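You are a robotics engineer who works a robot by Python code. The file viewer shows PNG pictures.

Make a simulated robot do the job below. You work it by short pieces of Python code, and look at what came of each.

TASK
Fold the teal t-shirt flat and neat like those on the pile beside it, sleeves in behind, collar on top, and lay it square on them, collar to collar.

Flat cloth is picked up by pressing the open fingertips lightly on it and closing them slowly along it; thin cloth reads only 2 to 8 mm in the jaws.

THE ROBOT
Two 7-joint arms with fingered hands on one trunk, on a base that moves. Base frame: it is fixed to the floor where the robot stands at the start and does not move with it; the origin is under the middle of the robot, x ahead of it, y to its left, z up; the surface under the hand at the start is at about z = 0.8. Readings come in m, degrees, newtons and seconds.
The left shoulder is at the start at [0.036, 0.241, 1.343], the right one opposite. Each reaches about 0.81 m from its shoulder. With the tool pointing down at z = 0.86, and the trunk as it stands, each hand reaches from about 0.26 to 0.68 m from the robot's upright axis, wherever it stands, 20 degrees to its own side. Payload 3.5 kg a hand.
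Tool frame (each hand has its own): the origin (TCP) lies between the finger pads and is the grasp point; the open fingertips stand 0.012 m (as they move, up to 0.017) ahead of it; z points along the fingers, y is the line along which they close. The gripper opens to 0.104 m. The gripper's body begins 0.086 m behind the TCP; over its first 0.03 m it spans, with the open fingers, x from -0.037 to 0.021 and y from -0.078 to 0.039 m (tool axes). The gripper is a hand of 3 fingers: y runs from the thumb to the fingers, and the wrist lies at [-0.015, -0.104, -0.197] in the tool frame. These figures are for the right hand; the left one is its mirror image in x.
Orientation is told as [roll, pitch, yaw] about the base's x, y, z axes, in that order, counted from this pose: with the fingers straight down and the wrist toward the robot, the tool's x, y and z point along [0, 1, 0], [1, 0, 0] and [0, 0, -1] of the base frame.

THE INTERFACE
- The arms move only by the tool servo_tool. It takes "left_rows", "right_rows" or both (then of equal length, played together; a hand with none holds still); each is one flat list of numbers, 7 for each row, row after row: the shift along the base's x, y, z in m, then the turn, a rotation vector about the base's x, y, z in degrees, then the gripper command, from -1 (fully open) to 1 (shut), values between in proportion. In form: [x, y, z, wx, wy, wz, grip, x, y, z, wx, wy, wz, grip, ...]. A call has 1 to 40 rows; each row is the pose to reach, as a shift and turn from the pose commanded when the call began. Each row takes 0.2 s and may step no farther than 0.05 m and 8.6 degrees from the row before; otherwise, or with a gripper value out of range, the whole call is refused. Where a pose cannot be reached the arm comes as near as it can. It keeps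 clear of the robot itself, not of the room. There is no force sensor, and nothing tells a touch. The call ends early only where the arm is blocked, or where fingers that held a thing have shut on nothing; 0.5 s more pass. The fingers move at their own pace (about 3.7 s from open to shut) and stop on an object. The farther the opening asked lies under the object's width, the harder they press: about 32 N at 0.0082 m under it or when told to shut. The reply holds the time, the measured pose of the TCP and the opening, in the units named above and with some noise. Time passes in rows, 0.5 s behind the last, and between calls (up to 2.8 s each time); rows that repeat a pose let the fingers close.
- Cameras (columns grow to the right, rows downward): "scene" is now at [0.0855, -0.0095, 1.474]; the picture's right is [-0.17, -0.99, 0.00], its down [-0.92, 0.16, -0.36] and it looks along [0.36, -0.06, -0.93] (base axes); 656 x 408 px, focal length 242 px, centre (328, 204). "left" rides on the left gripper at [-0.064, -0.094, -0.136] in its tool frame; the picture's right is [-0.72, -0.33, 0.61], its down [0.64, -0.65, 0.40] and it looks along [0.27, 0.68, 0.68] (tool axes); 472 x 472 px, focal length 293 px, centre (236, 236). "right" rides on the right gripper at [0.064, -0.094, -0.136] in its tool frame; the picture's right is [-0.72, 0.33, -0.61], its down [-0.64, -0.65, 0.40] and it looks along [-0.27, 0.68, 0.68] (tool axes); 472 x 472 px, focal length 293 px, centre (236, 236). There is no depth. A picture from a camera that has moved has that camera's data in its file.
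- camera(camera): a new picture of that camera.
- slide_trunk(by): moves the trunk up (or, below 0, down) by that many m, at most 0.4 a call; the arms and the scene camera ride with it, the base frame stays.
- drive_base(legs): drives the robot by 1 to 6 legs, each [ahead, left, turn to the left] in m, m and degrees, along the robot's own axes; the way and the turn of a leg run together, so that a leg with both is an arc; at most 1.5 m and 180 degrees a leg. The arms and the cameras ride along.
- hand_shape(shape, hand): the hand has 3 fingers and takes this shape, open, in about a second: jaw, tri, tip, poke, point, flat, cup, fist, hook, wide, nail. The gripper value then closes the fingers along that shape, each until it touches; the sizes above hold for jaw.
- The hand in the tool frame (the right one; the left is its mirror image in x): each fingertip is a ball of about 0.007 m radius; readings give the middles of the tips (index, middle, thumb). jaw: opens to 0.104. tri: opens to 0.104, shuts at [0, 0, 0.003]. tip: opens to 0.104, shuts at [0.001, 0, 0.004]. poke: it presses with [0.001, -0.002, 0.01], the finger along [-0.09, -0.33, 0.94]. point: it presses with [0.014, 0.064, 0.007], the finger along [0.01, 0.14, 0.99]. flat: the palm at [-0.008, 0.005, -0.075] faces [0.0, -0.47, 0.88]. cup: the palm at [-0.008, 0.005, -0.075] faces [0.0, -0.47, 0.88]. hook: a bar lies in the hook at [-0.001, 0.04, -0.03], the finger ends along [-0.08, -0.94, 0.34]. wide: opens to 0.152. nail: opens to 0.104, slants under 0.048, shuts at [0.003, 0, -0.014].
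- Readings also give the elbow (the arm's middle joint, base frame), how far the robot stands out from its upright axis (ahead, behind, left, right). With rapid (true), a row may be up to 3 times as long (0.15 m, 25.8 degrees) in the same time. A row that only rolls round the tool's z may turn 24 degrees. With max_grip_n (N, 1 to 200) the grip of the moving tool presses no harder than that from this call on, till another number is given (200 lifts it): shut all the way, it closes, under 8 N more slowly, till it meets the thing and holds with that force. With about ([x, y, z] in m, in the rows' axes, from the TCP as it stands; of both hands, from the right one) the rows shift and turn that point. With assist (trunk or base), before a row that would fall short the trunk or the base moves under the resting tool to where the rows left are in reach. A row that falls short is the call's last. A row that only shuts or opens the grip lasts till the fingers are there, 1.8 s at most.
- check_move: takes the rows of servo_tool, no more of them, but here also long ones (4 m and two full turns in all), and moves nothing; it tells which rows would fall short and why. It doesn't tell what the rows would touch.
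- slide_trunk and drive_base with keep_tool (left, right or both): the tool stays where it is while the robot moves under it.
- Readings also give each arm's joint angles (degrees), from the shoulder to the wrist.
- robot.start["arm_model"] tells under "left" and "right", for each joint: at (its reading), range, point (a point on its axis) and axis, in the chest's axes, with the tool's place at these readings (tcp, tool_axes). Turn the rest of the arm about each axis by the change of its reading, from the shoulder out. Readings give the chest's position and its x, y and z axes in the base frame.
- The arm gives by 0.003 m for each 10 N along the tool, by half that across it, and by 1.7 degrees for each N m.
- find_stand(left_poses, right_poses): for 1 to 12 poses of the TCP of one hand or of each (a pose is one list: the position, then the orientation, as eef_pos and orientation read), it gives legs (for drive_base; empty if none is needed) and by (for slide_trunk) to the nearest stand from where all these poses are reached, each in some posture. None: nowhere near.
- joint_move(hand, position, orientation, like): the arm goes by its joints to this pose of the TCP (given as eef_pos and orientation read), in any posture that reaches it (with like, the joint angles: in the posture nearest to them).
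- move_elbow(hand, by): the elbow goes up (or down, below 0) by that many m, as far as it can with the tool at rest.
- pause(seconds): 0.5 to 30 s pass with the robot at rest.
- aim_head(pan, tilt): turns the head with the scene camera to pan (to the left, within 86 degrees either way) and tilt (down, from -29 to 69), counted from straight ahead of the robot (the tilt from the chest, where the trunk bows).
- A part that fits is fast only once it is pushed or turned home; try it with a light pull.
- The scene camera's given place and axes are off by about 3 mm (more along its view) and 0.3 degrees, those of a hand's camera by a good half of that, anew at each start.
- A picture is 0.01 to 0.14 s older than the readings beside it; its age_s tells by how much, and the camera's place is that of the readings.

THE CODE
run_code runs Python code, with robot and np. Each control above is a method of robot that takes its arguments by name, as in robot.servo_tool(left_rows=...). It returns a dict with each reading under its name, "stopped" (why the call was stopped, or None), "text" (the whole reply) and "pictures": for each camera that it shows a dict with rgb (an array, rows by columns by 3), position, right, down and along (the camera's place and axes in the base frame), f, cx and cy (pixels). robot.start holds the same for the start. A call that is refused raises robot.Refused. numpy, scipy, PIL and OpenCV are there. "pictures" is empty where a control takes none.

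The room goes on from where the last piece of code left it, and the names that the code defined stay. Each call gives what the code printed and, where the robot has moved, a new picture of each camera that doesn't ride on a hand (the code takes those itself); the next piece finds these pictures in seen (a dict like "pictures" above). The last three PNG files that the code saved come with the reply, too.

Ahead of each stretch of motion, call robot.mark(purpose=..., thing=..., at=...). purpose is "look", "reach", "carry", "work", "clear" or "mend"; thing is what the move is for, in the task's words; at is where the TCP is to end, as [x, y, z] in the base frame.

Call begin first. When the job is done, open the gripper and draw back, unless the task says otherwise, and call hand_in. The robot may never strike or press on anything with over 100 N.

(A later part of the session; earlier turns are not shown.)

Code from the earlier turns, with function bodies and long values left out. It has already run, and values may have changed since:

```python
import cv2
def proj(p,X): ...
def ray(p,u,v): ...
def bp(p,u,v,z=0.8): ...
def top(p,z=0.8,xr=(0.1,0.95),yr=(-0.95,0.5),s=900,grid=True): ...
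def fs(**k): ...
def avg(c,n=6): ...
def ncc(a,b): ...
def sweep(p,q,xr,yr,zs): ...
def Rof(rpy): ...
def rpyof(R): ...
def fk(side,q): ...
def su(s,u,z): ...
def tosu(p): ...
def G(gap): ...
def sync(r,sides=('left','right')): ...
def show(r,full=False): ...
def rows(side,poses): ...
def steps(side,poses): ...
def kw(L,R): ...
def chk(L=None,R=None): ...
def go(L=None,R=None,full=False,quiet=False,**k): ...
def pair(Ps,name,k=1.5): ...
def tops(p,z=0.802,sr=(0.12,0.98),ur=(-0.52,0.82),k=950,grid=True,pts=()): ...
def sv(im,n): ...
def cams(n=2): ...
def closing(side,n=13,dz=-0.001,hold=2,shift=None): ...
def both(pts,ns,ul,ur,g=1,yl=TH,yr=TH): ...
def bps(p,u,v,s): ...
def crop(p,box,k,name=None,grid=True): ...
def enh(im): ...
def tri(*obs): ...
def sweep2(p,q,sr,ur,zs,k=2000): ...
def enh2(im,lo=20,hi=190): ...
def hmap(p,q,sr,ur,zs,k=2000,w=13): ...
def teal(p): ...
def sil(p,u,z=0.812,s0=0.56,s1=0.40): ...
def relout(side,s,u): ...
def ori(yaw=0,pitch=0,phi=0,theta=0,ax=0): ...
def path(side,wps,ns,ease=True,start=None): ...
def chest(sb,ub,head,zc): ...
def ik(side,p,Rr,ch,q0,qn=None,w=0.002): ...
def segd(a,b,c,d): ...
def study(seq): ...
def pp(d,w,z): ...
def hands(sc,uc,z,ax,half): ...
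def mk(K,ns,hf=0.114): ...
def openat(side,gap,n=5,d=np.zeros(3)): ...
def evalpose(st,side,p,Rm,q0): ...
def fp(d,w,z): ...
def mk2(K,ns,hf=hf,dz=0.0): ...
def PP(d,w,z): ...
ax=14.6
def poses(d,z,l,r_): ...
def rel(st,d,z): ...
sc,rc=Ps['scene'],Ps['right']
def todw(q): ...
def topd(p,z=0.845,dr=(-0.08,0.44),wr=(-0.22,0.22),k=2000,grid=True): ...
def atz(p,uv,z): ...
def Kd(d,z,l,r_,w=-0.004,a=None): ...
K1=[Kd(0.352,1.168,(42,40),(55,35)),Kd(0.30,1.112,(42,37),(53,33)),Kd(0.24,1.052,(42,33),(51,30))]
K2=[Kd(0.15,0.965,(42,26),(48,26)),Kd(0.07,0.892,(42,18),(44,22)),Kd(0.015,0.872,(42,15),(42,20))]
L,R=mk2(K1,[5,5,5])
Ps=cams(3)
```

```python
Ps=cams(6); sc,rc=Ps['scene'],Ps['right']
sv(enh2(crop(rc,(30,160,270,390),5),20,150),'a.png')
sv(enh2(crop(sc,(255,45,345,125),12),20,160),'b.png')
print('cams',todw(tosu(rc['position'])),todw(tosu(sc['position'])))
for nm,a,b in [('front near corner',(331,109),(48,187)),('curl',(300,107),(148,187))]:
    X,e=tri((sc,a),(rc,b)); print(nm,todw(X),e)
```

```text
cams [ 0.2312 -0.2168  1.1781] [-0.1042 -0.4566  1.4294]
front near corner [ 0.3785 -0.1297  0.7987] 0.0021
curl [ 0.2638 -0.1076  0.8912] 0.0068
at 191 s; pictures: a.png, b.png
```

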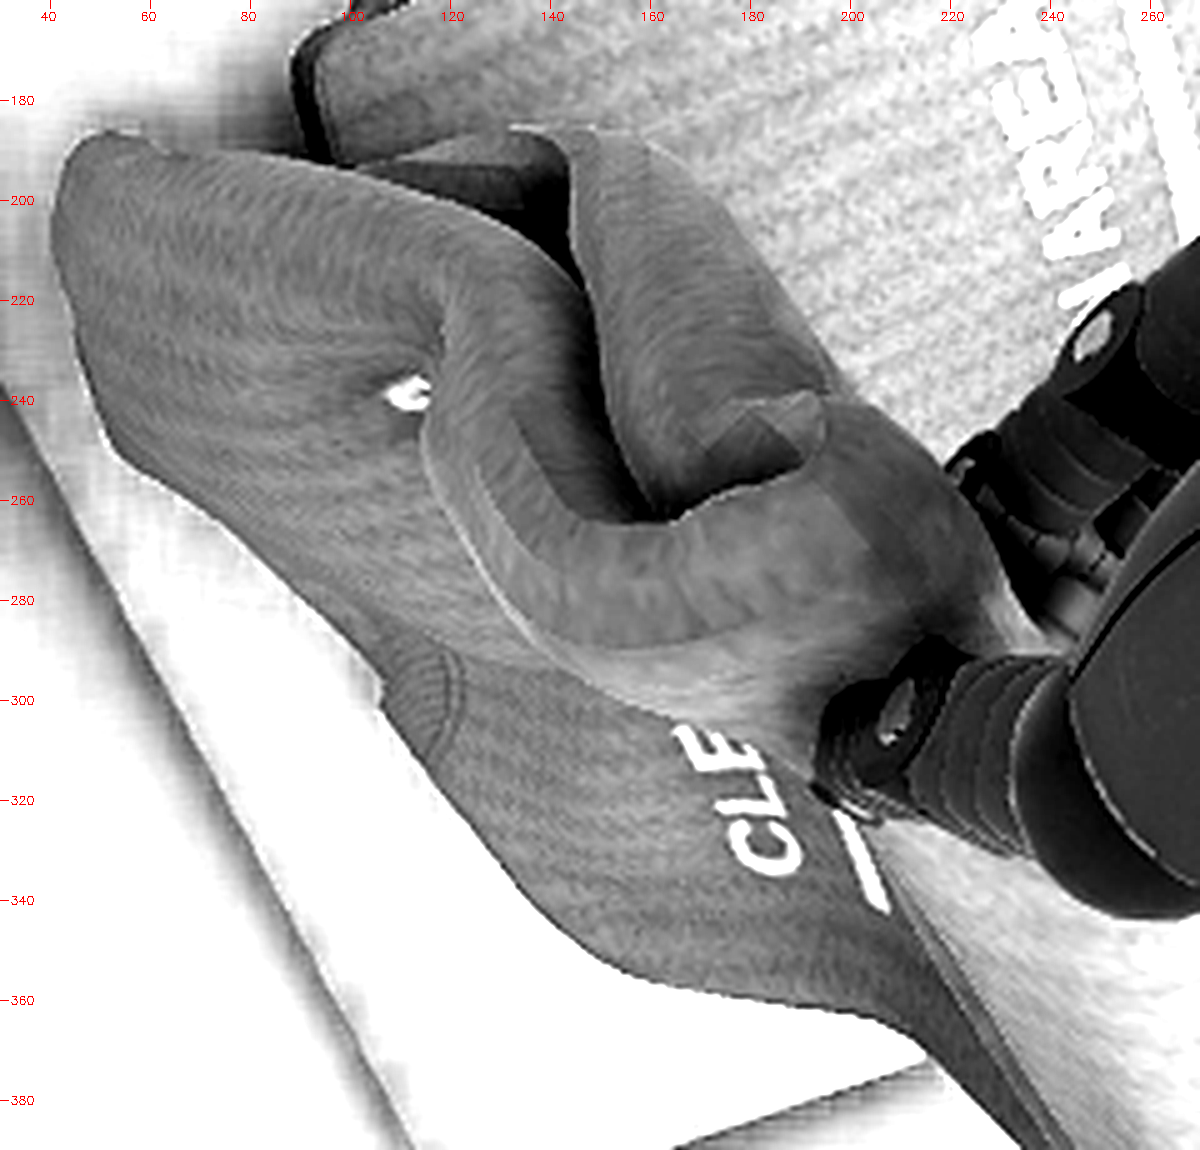

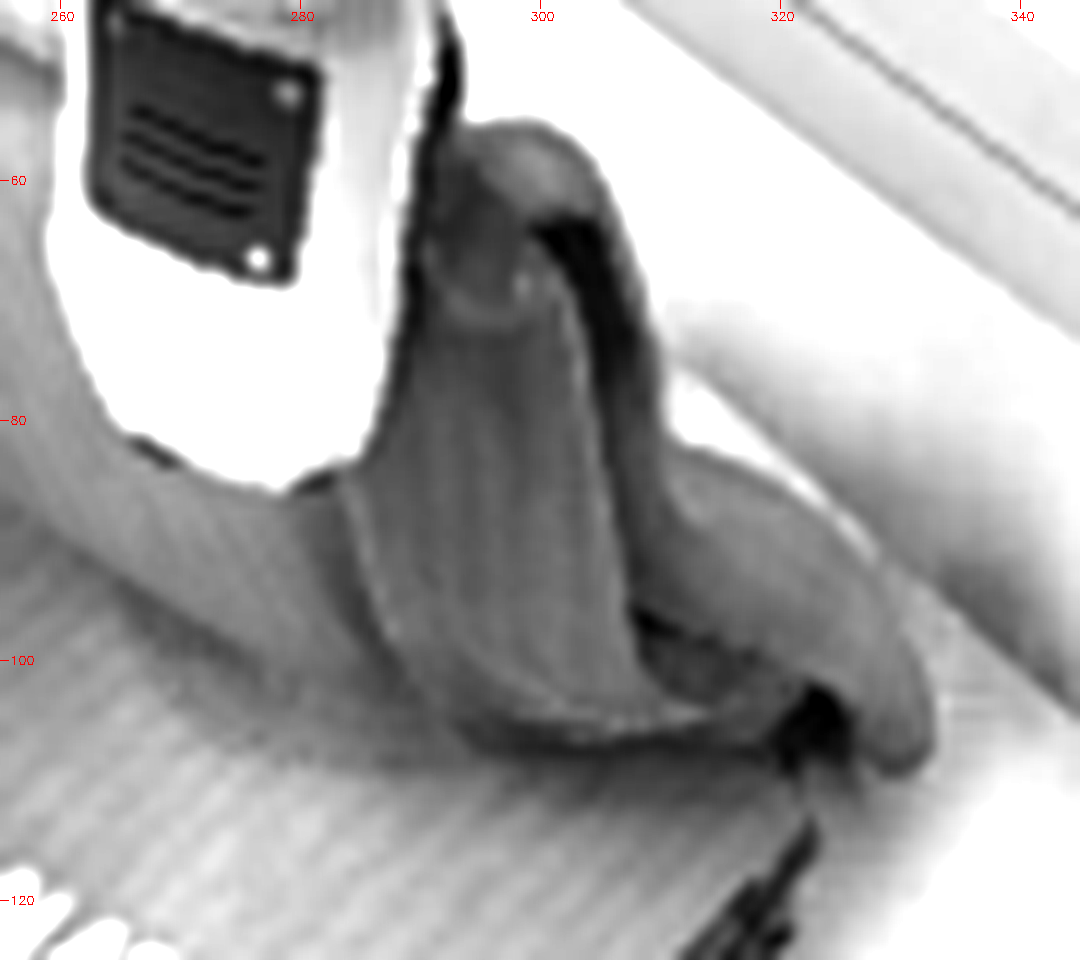

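```python
for st in [(-0.004,-0.018,-30.3,1.30),(0.0,-0.018,-18,1.30),(0.0,-0.018,-18,1.22),(0.0,-0.018,-10,1.22)]:
    print('==',st)
    for d,z,l,r_ in [(0.26,1.12,(42,33),(45,0)),(0.15,1.0,(42,22),(42,-5)),(0.015,0.872,(42,12),(40,0))]:
        A,B=poses(d,z,l,r_)
        for side,(p,Rm) in (('left',A),('right',B)):
            t,P_=evalpose(st,side,p,Rm,np.array([50,0,-40,60,20,-70,-90.]) if side=='right' else np.array([30,15,-20,60,50,-20,-60.])); print(d,t)
```

```text
== (-0.004, -0.018, -30.3, 1.3)
0.26 l e  0 R0.509 q[ 50.   8. -24.  70.  21. -25. -21.] el[0.38 0.08 1.11] worst_u -0.10 wr[ 0.56 -0.13  1.18]
0.26 r e 12 R0.583 q[  95.  -23.  -64.   13.   56.  -91. -102.] el[ 0.22 -0.26  1.31] worst_u -0.26 wr[ 0.5  -0.27  1.33]
0.15 l e  0 R0.492 q[ 30.  13.  -7.  76.  67. -31. -68.] el[0.32 0.15 1.05] worst_u -0.07 wr[ 0.56 -0.    1.07]
0.15 r e 16 R0.576 q[ 84. -23. -89.  29.  76. -84. -80.] el[ 0.21 -0.26  1.25] worst_u -0.26 wr[ 0.48 -0.18  1.22]
0.015 l e  0 R0.532 q[  20.   16.   13.   60.   97.  -53. -105.] el[0.29 0.19 1.03] worst_u 0.03 wr[0.56 0.14 0.95]
0.015 r e 31 R0.559 q[ 64. -23. -90.  44.  59. -71. -66.] el[ 0.19 -0.24  1.17] worst_u -0.24 wr[ 0.41 -0.09  1.1 ]
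== (0.0, -0.018, -18, 1.3)
0.26 l e  0 R0.557 q[ 62.  -7. -31.  45.  37. -15. -38.] el[0.35 0.06 1.16] worst_u -0.04 wr[ 0.56 -0.13  1.18]
0.26 r e  0 R0.555 q[  78.   -6.  -31.   47.   23. -114.  -97.] el[ 0.26 -0.31  1.24] worst_u -0.35 wr[ 0.52 -0.27  1.33]
0.15 l e  0 R0.535 q[ 41.   1. -14.  58.  74. -31. -83.] el[0.31 0.13 1.08] worst_u -0.01 wr[ 0.56 -0.    1.07]
0.15 r e  0 R0.560 q[  65.  -16.  -36.   44.   20. -106.  -84.] el[ 0.25 -0.25  1.18] worst_u -0.29 wr[ 0.52 -0.17  1.21]
0.015 l e  0 R0.564 q[  35.    7.    4.   40.   94.  -55. -113.] el[0.3  0.18 1.06] worst_u 0.10 wr[0.56 0.14 0.95]
0.015 r e  2 R0.574 q[ 65. -23. -84.  31.  59. -77. -66.] el[ 0.24 -0.2   1.17] worst_u -0.20 wr[ 0.46 -0.05  1.09]
== (0.0, -0.018, -18, 1.22)
0.26 l e  0 R0.528 q[ 67.  -4. -32.  61.  24. -30. -20.] el[0.38 0.07 1.09] worst_u -0.07 wr[ 0.56 -0.13  1.18]
0.26 r e  0 R0.549 q[  96.    3.  -58.   51.   59. -115.  -83.] el[ 0.28 -0.35  1.23] worst_u -0.37 wr[ 0.52 -0.27  1.33]
0.15 l e  0 R0.488 q[ 45.   7. -20.  78.  55. -36. -50.] el[0.34 0.15 1.  ] worst_u -0.06 wr[ 0.56 -0.    1.07]
0.15 r e  0 R0.537 q[  78.   -7.  -52.   57.   46. -115.  -70.] el[ 0.28 -0.3   1.14] worst_u -0.33 wr[ 0.52 -0.17  1.21]
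0.015 l e  0 R0.502 q[ 29.  12.  -1.  72.  85. -52. -85.] el[0.28 0.21 0.95] worst_u 0.02 wr[0.56 0.14 0.95]
0.015 r e  0 R0.542 q[  56.  -23.  -48.   55.   21. -104.  -69.] el[ 0.23 -0.2   1.06] worst_u -0.25 wr[ 0.47 -0.05  1.09]
== (0.0, -0.018, -10, 1.22)
0.26 l e  0 R0.563 q[ 74. -17. -32.  42.  35. -22. -35.] el[0.35 0.06 1.13] worst_u -0.03 wr[ 0.56 -0.13  1.18]
0.26 r e  0 R0.515 q[  97.   20.  -66.   67.   72. -115.  -73.] el[ 0.3  -0.39  1.23] worst_u -0.40 wr[ 0.52 -0.27  1.33]
0.15 l e  0 R0.522 q[ 51.  -2. -24.  64.  62. -34. -60.] el[0.33 0.14 1.02] worst_u -0.02 wr[ 0.56 -0.    1.07]
0.15 r e  0 R0.503 q[  78.    8.  -59.   72.   60. -115.  -59.] el[ 0.3  -0.34  1.14] worst_u -0.36 wr[ 0.52 -0.17  1.21]
0.015 l e  0 R0.530 q[ 38.   5.  -7.  61.  85. -53. -91.] el[0.28 0.2  0.97] worst_u 0.05 wr[0.56 0.14 0.95]
0.015 r e  0 R0.511 q[  52.  -12.  -47.   69.   24. -109.  -64.] el[ 0.25 -0.22  1.03] worst_u -0.28 wr[ 0.47 -0.05  1.09]
at 191 s; pictures: none, as the robot has not moved
```

```python
robot.mark(purpose='mend',thing='teal t-shirt',at=[float(x) for x in pp(0.24,0,1.095)])
for th in (3,6,9,12):
    L,R=mk2([Kd(0.245,1.095,(42,28),(42,th))],[7])
    if chk(L,R): break
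else: L=None
if L:
    print('theta',th)
    r=go(L,R,True)
    Ps=cams(4); pair(Ps,'a.png')
    sv(crop(Ps['scene'],(190,0,370,170),6),'b.png')
```

```text
left 7 steps (np.float64(0.0092), np.float64(1.06))
right 7 steps (np.float64(0.0092), np.float64(6.05))
right hand would fall short: row 7 (row 7: joint 2 at its end (1 is at the shoulder); short by 0.004 m and 2.0 degrees; the last pose is in reach with the trunk moved by -0.1 m; with assist the robot looks for a place from which the rows are in reach)
left 7 steps (np.float64(0.0092), np.float64(1.06))
right 7 steps (np.float64(0.0092), np.float64(5.45))
every row is in reach
theta 6
t 192.7 stopped None
left [ 0.7499 -0.6376  1.0947] su [ 0.6878 -0.2784  1.0947] [28.3, -41.8, -70.2] gap 0.002 err [-0.5 -1.2 -0.3] elbow su [0.422 0.136 1.151] q [59.1, 25.3, -55.2, 71.5, 10.3, -17.2, 23.9]
   tips [[-0.0072, 0.0102, 0.0045], [0.0099, 0.0111, 0.0043], [0.0009, -0.0075, 0.0025]]
right [ 0.5843 -0.6969  1.0948] su [ 0.5174 -0.3222  1.0948] [-6.1, 42.1, 109.7] gap 0.0005 err [ 0.1 -0.3 -0.2] elbow su [ 0.218 -0.259  1.305] q [91.8, -23.9, -55.5, 11.1, 51.1, -88.9, -105.8]
   tips [[0.0058, 0.0069, 0.004], [-0.0086, 0.0069, 0.0031], [0.0029, -0.0119, 0.003]]
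chest [0.0621, -0.4534, 1.2991] [0.0592, -0.0278, 0.9979] base [0.0373, -0.4425, -25.0] trunk [-0.394, 0.36] out [0.75, 0.24, 0.43, 0.31]
at 193 s; pictures: scene, a.png, b.png
```

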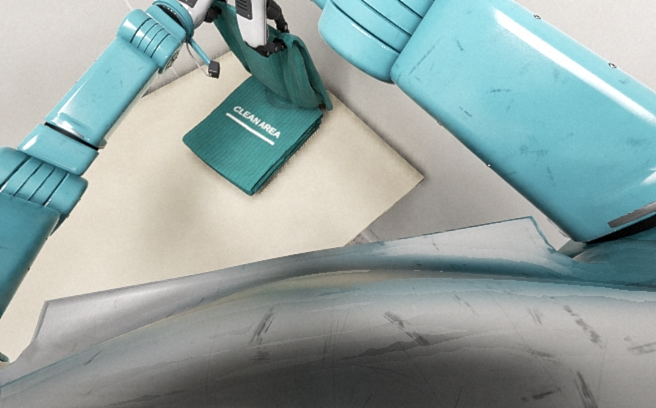

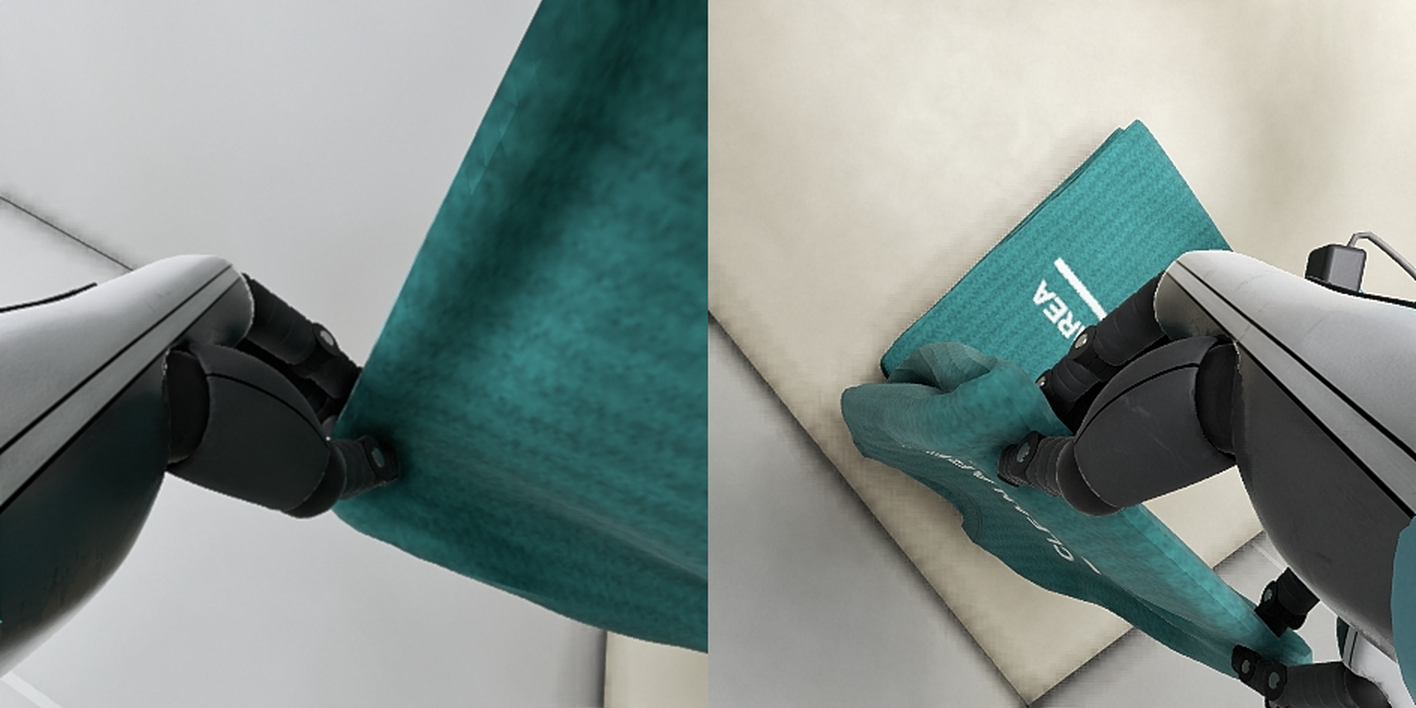

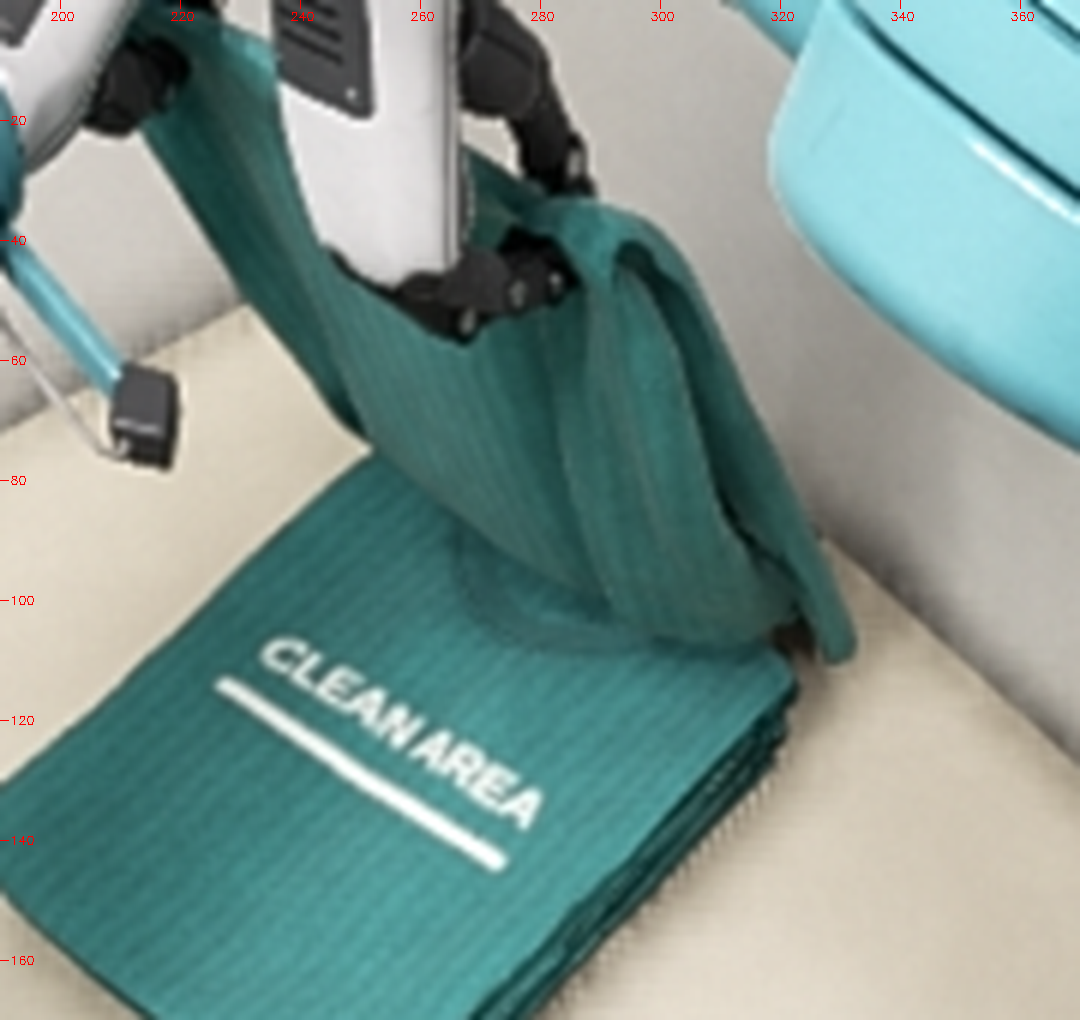

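```python
Ps=cams(8); sc,rc=Ps['scene'],Ps['right']
sv(enh2(crop(rc,(80,205,240,335),7),20,150),'a.png')
sv(enh2(crop(sc,(235,25,340,120),10),30,150),'b.png')
print('cams',todw(tosu(rc['position'])),todw(tosu(sc['position'])))
for uv in [(292,105),(305,108),(315,107),(320,102)]: print('s',uv,atz(sc,uv,0.852))
for uv in [(120,253),(130,240),(145,230),(160,228)]: print('r',uv,atz(rc,uv,0.86),atz(rc,uv,0.9))
```

```text
cams [ 0.2274 -0.1711  1.2525] [-0.1042 -0.4563  1.4287]
s (292, 105) [ 0.2801 -0.0506  0.852 ]
s (305, 108) [ 0.2937 -0.0898  0.852 ]
s (315, 107) [ 0.3142 -0.1122  0.852 ]
s (320, 102) [ 0.3387 -0.1131  0.852 ]
r (120, 253) [ 0.3209 -0.1259  0.86  ] [ 0.3114 -0.1305  0.9   ]
r (130, 240) [ 0.3001 -0.1288  0.86  ] [ 0.2927 -0.1331  0.9   ]
r (145, 230) [ 0.2778 -0.1245  0.86  ] [ 0.2727 -0.1293  0.9   ]
r (160, 228) [ 0.2628 -0.1128  0.86  ] [ 0.2592 -0.1187  0.9   ]
at 193 s; pictures: a.png, b.png
```

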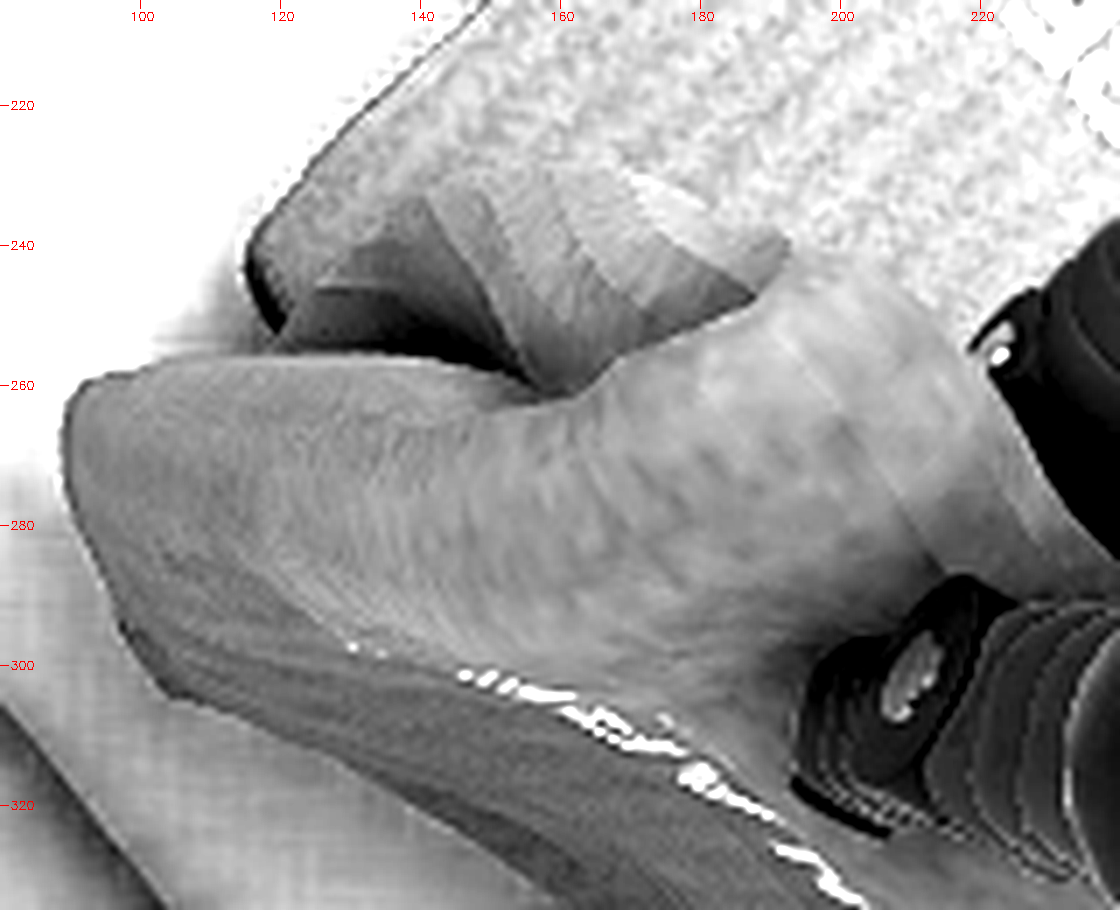

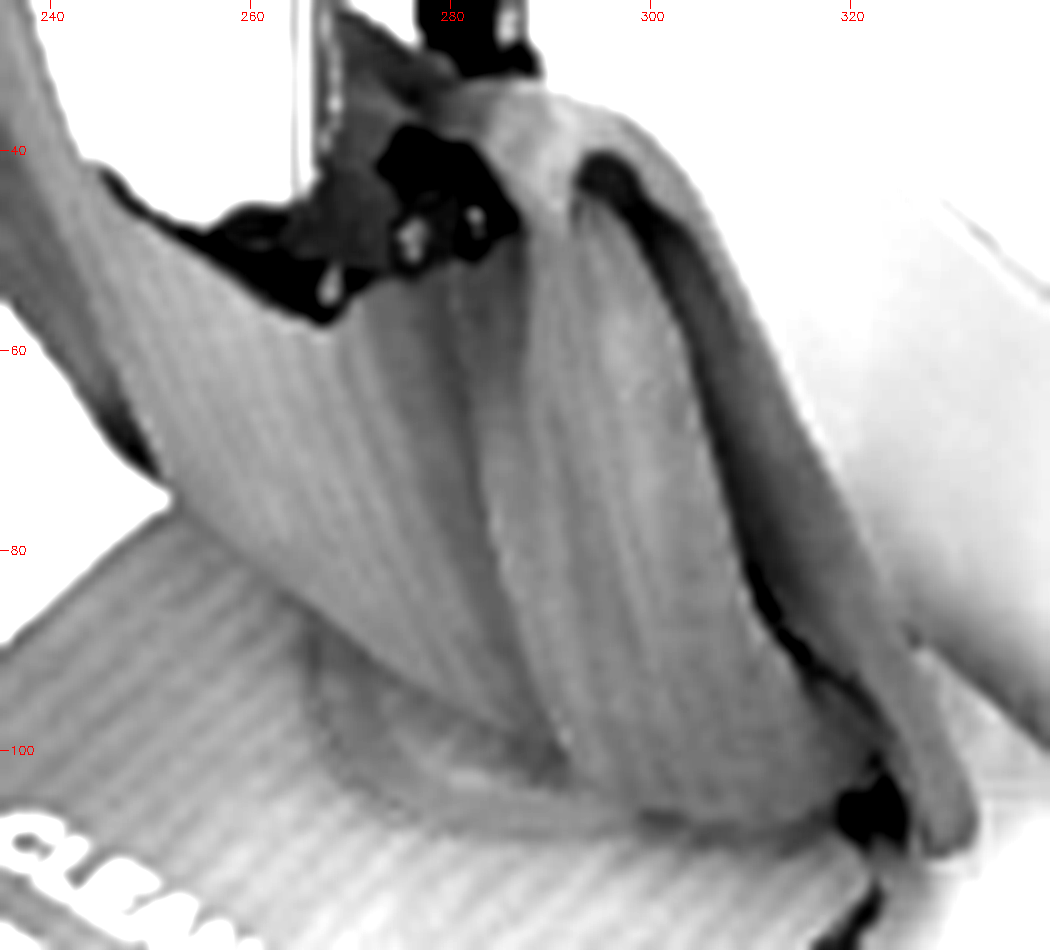

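```python
robot.mark(purpose='carry',thing='teal t-shirt',at=[float(x) for x in pp(0.015,0,0.872)])
r=robot.drive_base(legs=[[0,0,12]],keep_tool='both'); 
if r['stopped']: print(r['text'])
show(r,True); sync(r)
K2=[Kd(0.18,1.045,(42,24),(42,2)),Kd(0.115,0.985,(42,20),(42,0))]
K3=[Kd(0.06,0.915,(42,16),(42,2)),Kd(0.015,0.874,(42,12),(40,5))]
L,R=mk2(K2+K3,[5,5,5,5]); chk(L,R)
L,R=mk2(K2,[5,5])
if chk(L,R):
    r=go(L,R,True)
    Ps=cams(4); pair(Ps,'a.png')
    sv(crop(Ps['scene'],(190,10,430,220),5),'b.png')
```

```text
t 195.8 stopped None
left [ 0.7495 -0.6395  1.0953] su [ 0.6872 -0.2803  1.0953] [28.2, -41.9, -70.2] gap 0.0012 err [-0.9 -3.1  0.3] elbow su [0.386 0.11  1.189] q [70.8, 6.0, -69.7, 47.5, 19.5, -5.2, 21.6]
   tips [[-0.0072, 0.0102, 0.0045], [0.0112, 0.0112, 0.0043], [0.0009, -0.0075, 0.0025]]
right [ 0.5839 -0.6983  1.0954] su [ 0.5169 -0.3235  1.0954] [-6.1, 41.9, 109.8] gap 0.0005 err [-0.3 -1.7  0.4] elbow su [ 0.244 -0.359  1.234] q [78.2, 5.2, -53.5, 58.9, 51.2, -105.5, -86.0]
   tips [[0.0058, 0.0069, 0.004], [-0.0086, 0.0069, 0.0031], [0.0029, -0.0119, 0.003]]
chest [0.0635, -0.4487, 1.2992] [0.0633, -0.0149, 0.9979] base [0.0409, -0.4436, -13.0] trunk [-0.393, 0.361] out [0.76, 0.24, 0.32, 0.32]
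left 20 steps (np.float64(0.0223), np.float64(1.09))
right 20 steps (np.float64(0.0221), np.float64(1.07))
every row is in reach
left 10 steps (np.float64(0.0233), np.float64(1.09))
right 10 steps (np.float64(0.0233), np.float64(1.07))
every row is in reach
t 198.9 stopped None
left [ 0.706  -0.5147  0.9844] su [ 0.6554 -0.152   0.9844] [20.3, -41.8, -70.3] gap 0.0013 err [-0.2 -0.5 -0.6] elbow su [0.375 0.231 1.143] q [58.6, 27.9, -74.8, 63.7, 22.4, 8.4, 24.4]
   tips [[-0.0072, 0.0102, 0.0045], [0.0112, 0.0112, 0.0043], [0.0009, -0.0075, 0.0025]]
right [ 0.5398 -0.5745  0.9851] su [ 0.4844 -0.1962  0.9851] [-0.2, 42.1, 109.6] gap 0.0005 err [-0.1 -0.1  0.1] elbow su [ 0.254 -0.298  1.219] q [77.6, -5.6, -81.8, 53.8, 66.6, -90.4, -64.3]
   tips [[0.0058, 0.0069, 0.004], [-0.0086, 0.0069, 0.0031], [0.0029, -0.0119, 0.003]]
chest [0.0636, -0.4487, 1.2992] [0.0635, -0.0149, 0.9979] base [0.0409, -0.4436, -13.0] trunk [-0.393, 0.361] out [0.69, 0.24, 0.43, 0.3]
at 201 s; pictures: scene, a.png, b.png
```

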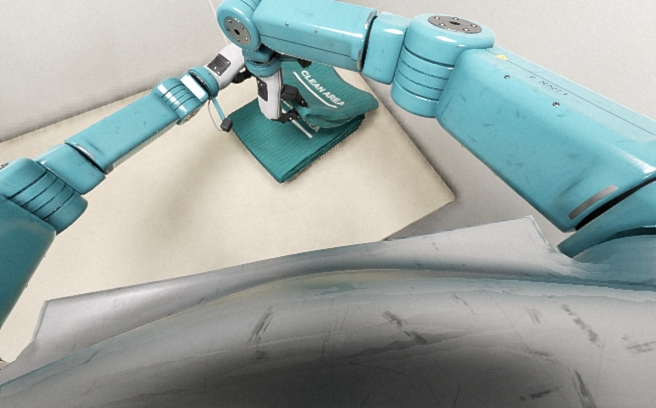

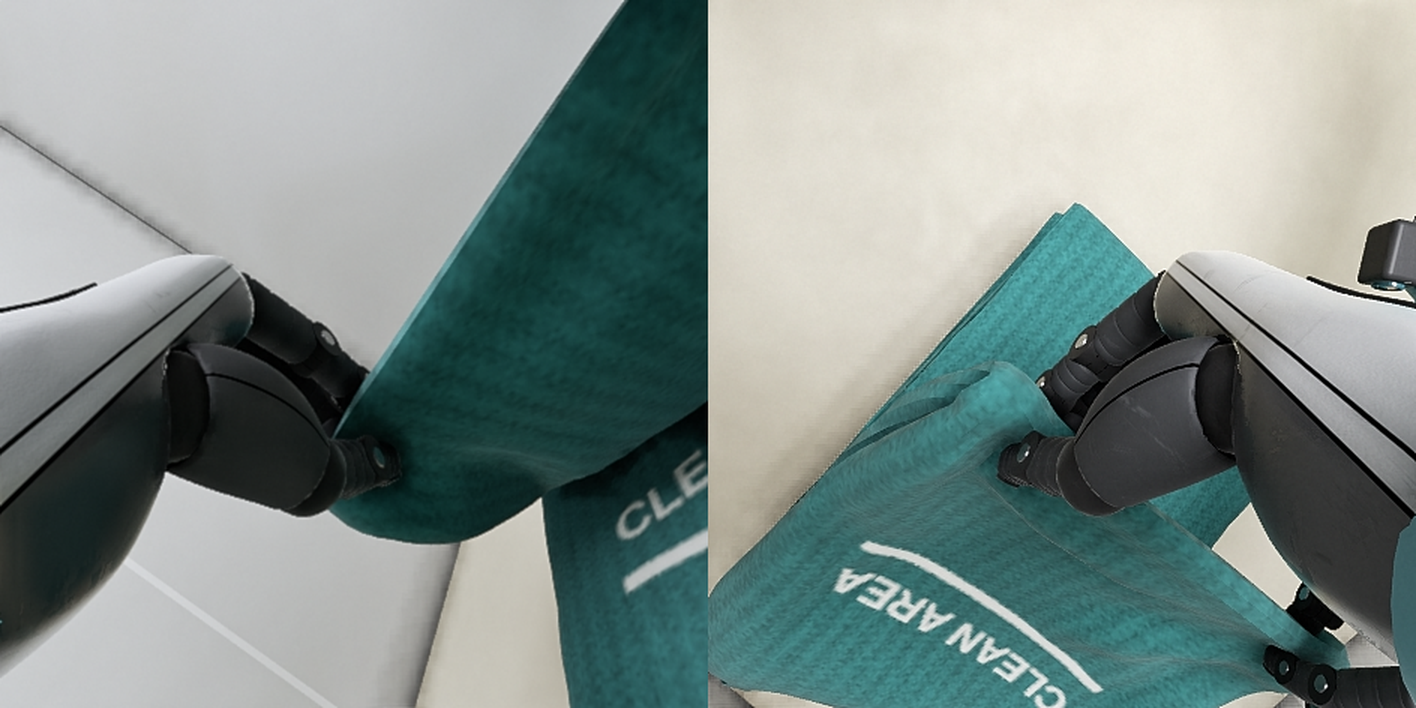

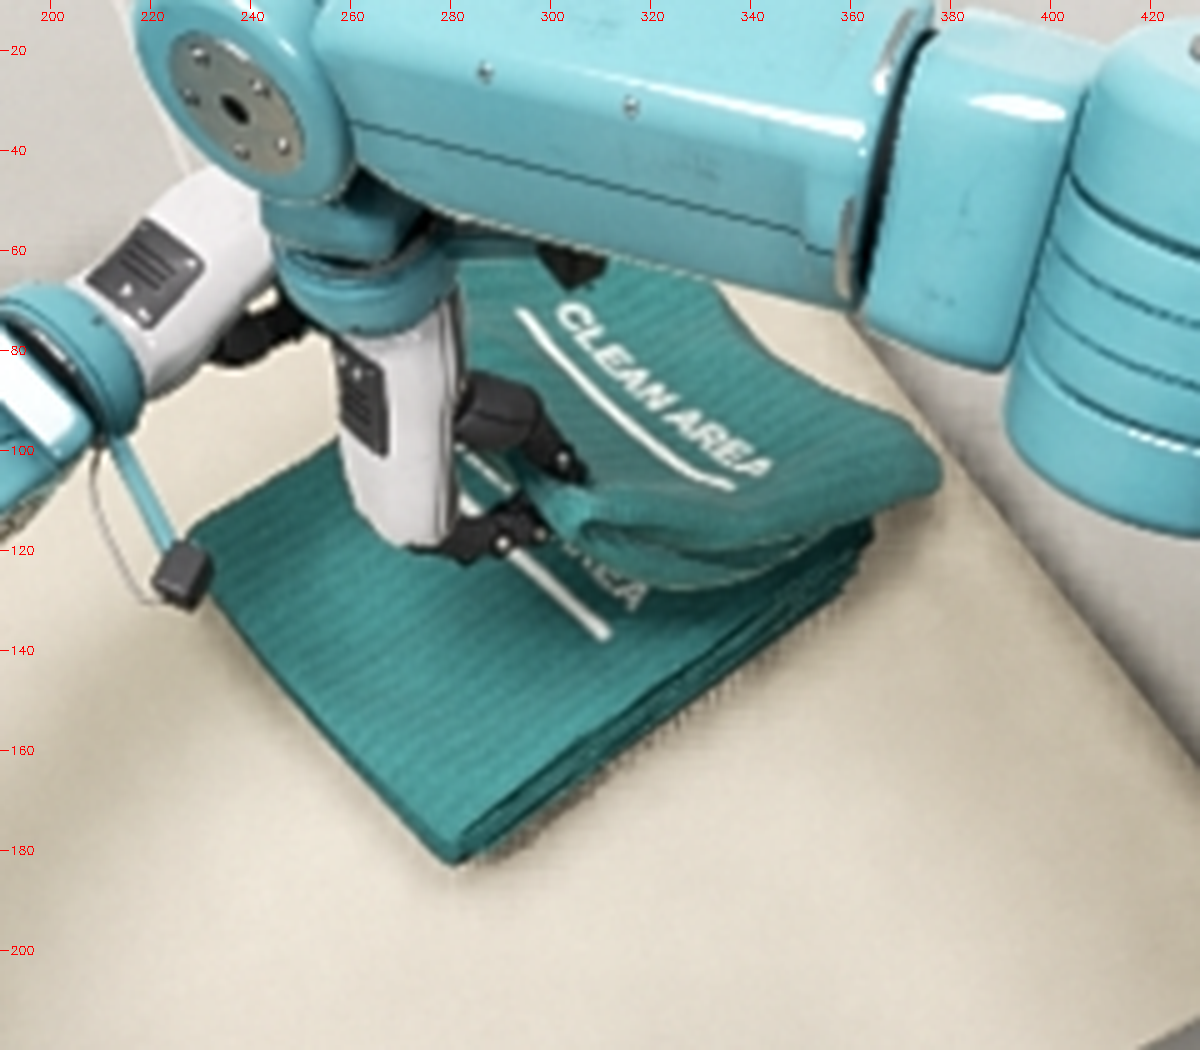

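```python
sc,rc,lc=Ps['scene'],Ps['right'],Ps['left']
def white_ends(p,box,thr=150):
    im=p['rgb'][box[1]:box[3],box[0]:box[2]].astype(int); m=(im.min(-1)>thr).astype(np.uint8)
    n,lab,stt,cen=cv2.connectedComponentsWithStats(m)
    out=[]
    for i in range(1,n):
        ys,xs=np.nonzero(lab==i); P=np.c_[xs+box[0]+.5,ys+box[1]+.5]
        if len(P)<25: continue
        c=P.mean(0); v=np.linalg.svd(P-c)[2][0]; t=(P-c)@v
        out.append((round(t.max()-t.min(),1),P[t<t.min()+1.5].mean(0).round(1),P[t>t.max()-1.5].mean(0).round(1)))
    return sorted(out,key=lambda x:-x[0])[:3]
print(white_ends(sc,(288,66,342,112))); print(white_ends(rc,(95,355,270,468)))
for nm,a,b in [('bar near',(336.5,107.7),(103,364)),('bar far',(293.5,72),(262,460)),('corner near',(378,105),(2,400))]:
    X,e=tri((sc,a),(rc,b)); print(nm,todw(X),e)
print(atz(sc,(378,105),0.83),atz(sc,(378,105),0.85))
sv(np.hstack([topd(sc,0.865,k=1500),topd(rc,0.865,k=1500)]),'c.png')
sv(enh2(crop(lc,(200,200,472,472),4),5,130),'a.png')
```

```text
[(np.float64(55.4), array([294.5,  72.8]), array([335.5, 107.2])), (np.float64(28.3), array([302.9,  72.2]), array([322.5,  90.5])), (np.float64(17.3), array([324. ,  93.5]), array([338.8, 100.2]))]
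[(np.float64(186.5), array([103.3, 363.7]), array([261.2, 460. ])), (np.float64(49.3), array([184.8, 429.9]), array([225.3, 454.7])), (np.float64(27.9), array([101.2, 400. ]), array([126.8, 390.8]))]
bar near [ 0.2269 -0.1054  0.9123] 0.0003
bar far [0.2258 0.075  0.9123] 0.0001
corner near [ 0.361  -0.1424  0.8418] 0.0106
[ 0.3847 -0.133   0.83  ] [ 0.3679 -0.1433  0.85  ]
at 201 s; pictures: c.png, a.png
```

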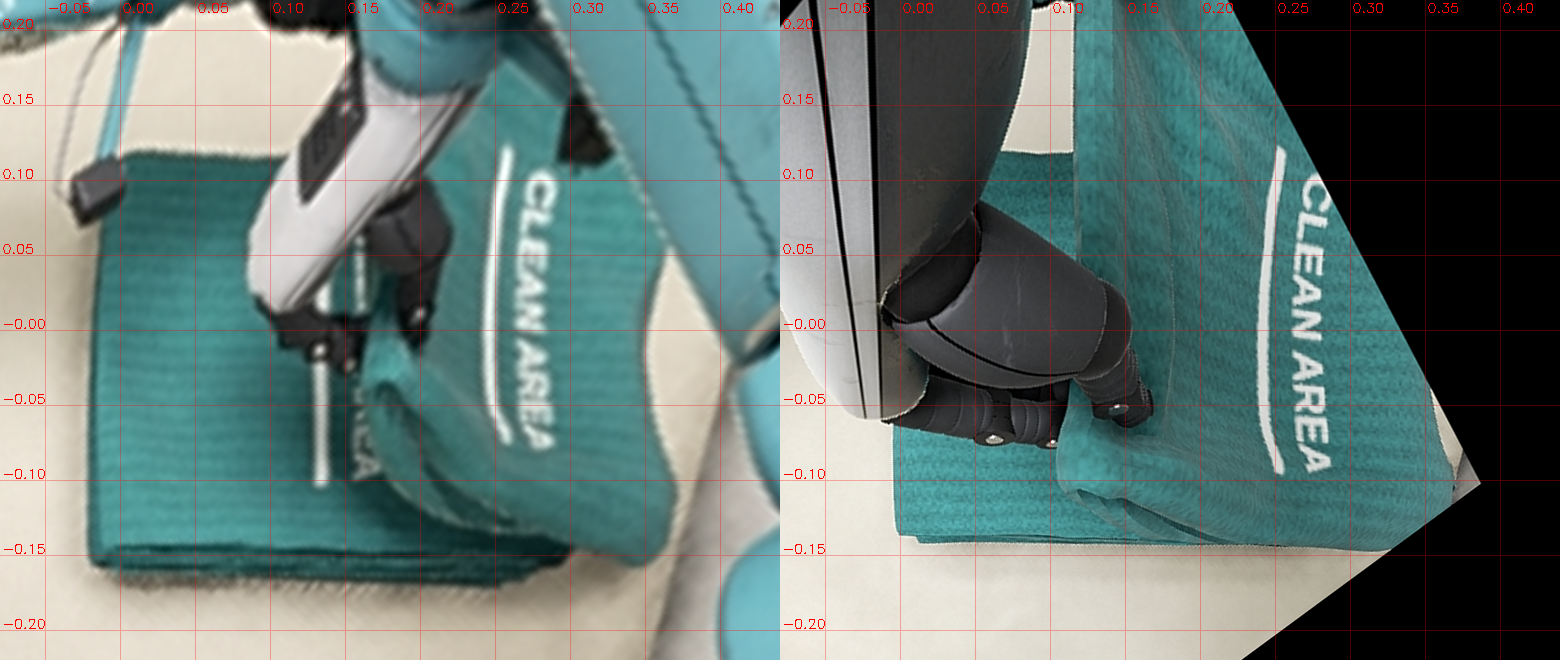

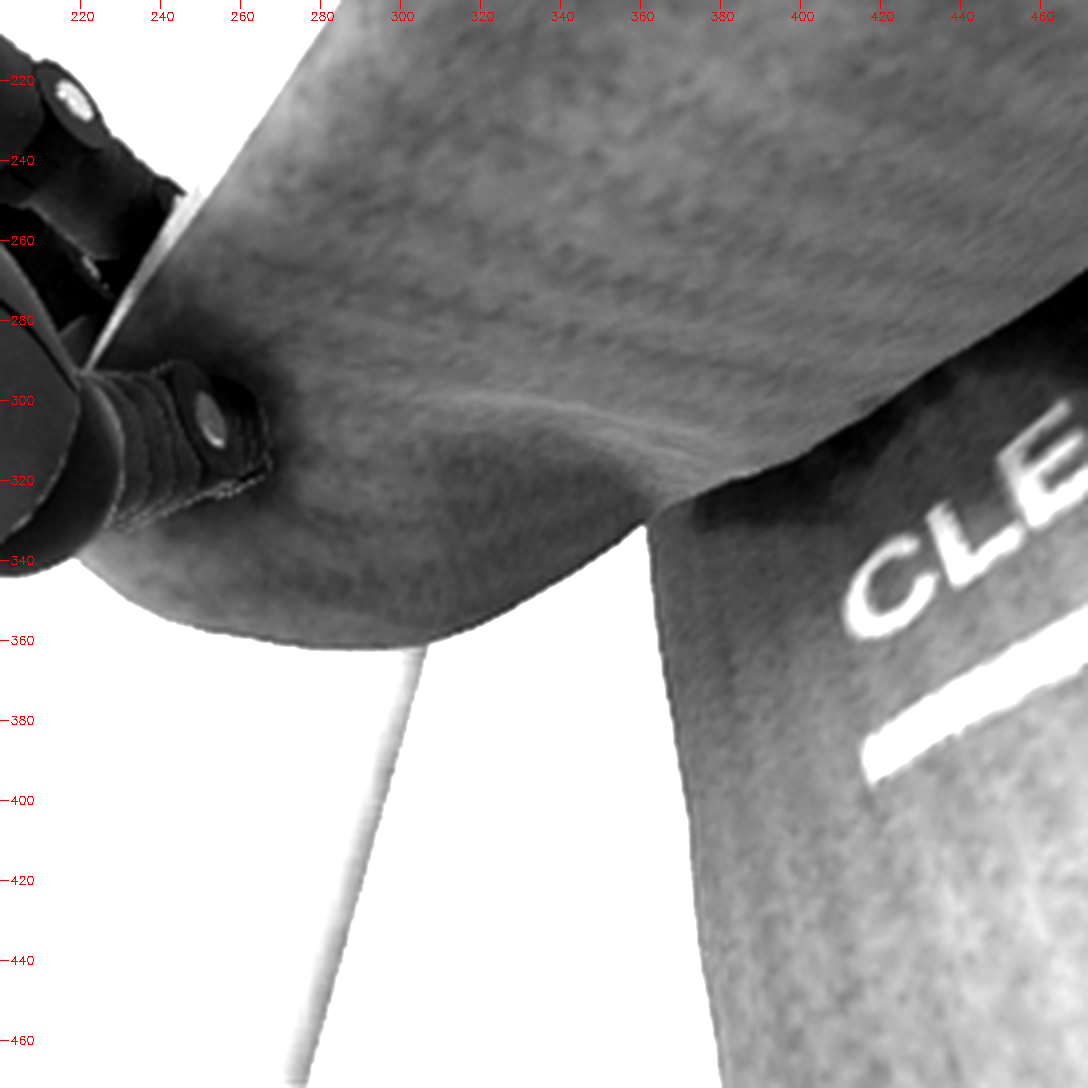

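```python
K3=[Kd(0.07,0.925,(42,16),(42,2),w=0.001),Kd(0.028,0.884,(42,12),(40,4),w=0.003)]
L,R=mk2(K3,[5,6])
if chk(L,R):
    r=go(L,R,True)
    Ps=cams(4); pair(Ps,'a.png'); sc,rc,lc=Ps['scene'],Ps['right'],Ps['left']
    sv(crop(sc,(190,10,430,220),5),'b.png')
    sv(np.hstack([topd(sc,0.865,k=1500),topd(rc,0.865,k=1500)]),'c.png')
```

```text
left 11 steps (np.float64(0.0196), np.float64(1.05))
right 11 steps (np.float64(0.0196), np.float64(0.64))
every row is in reach
t 203.3 stopped None
left [ 0.683  -0.4307  0.8842] su [ 0.6403 -0.0662  0.8842] [12.5, -42.0, -70.4] gap 0.001 err [-0.1 -0.7  0.2] elbow su [0.361 0.238 1.123] q [54.7, 28.3, -85.1, 42.3, 20.1, 36.6, 34.4]
   tips [[-0.0072, 0.0102, 0.0045], [0.0109, 0.0098, 0.0048], [-0.0004, -0.007, 0.0028]]
right [ 0.5174 -0.4902  0.884 ] su [ 0.4699 -0.1102  0.884 ] [-3.9, 40.3, 110.1] gap 0.0004 err [ 0.5 -0.   0. ] elbow su [ 0.239 -0.219  1.178] q [68.0, -19.3, -89.8, 37.7, 63.4, -75.1, -65.0]
   tips [[0.0061, 0.007, 0.0044], [-0.0086, 0.0069, 0.0031], [0.0029, -0.0119, 0.003]]
chest [0.0635, -0.4487, 1.2986] [0.0636, -0.0151, 0.9979] base [0.0409, -0.4436, -13.0] trunk [-0.393, 0.361] out [0.65, 0.24, 0.42, 0.31]
at 208 s; pictures: scene, a.png, b.png, c.png
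```

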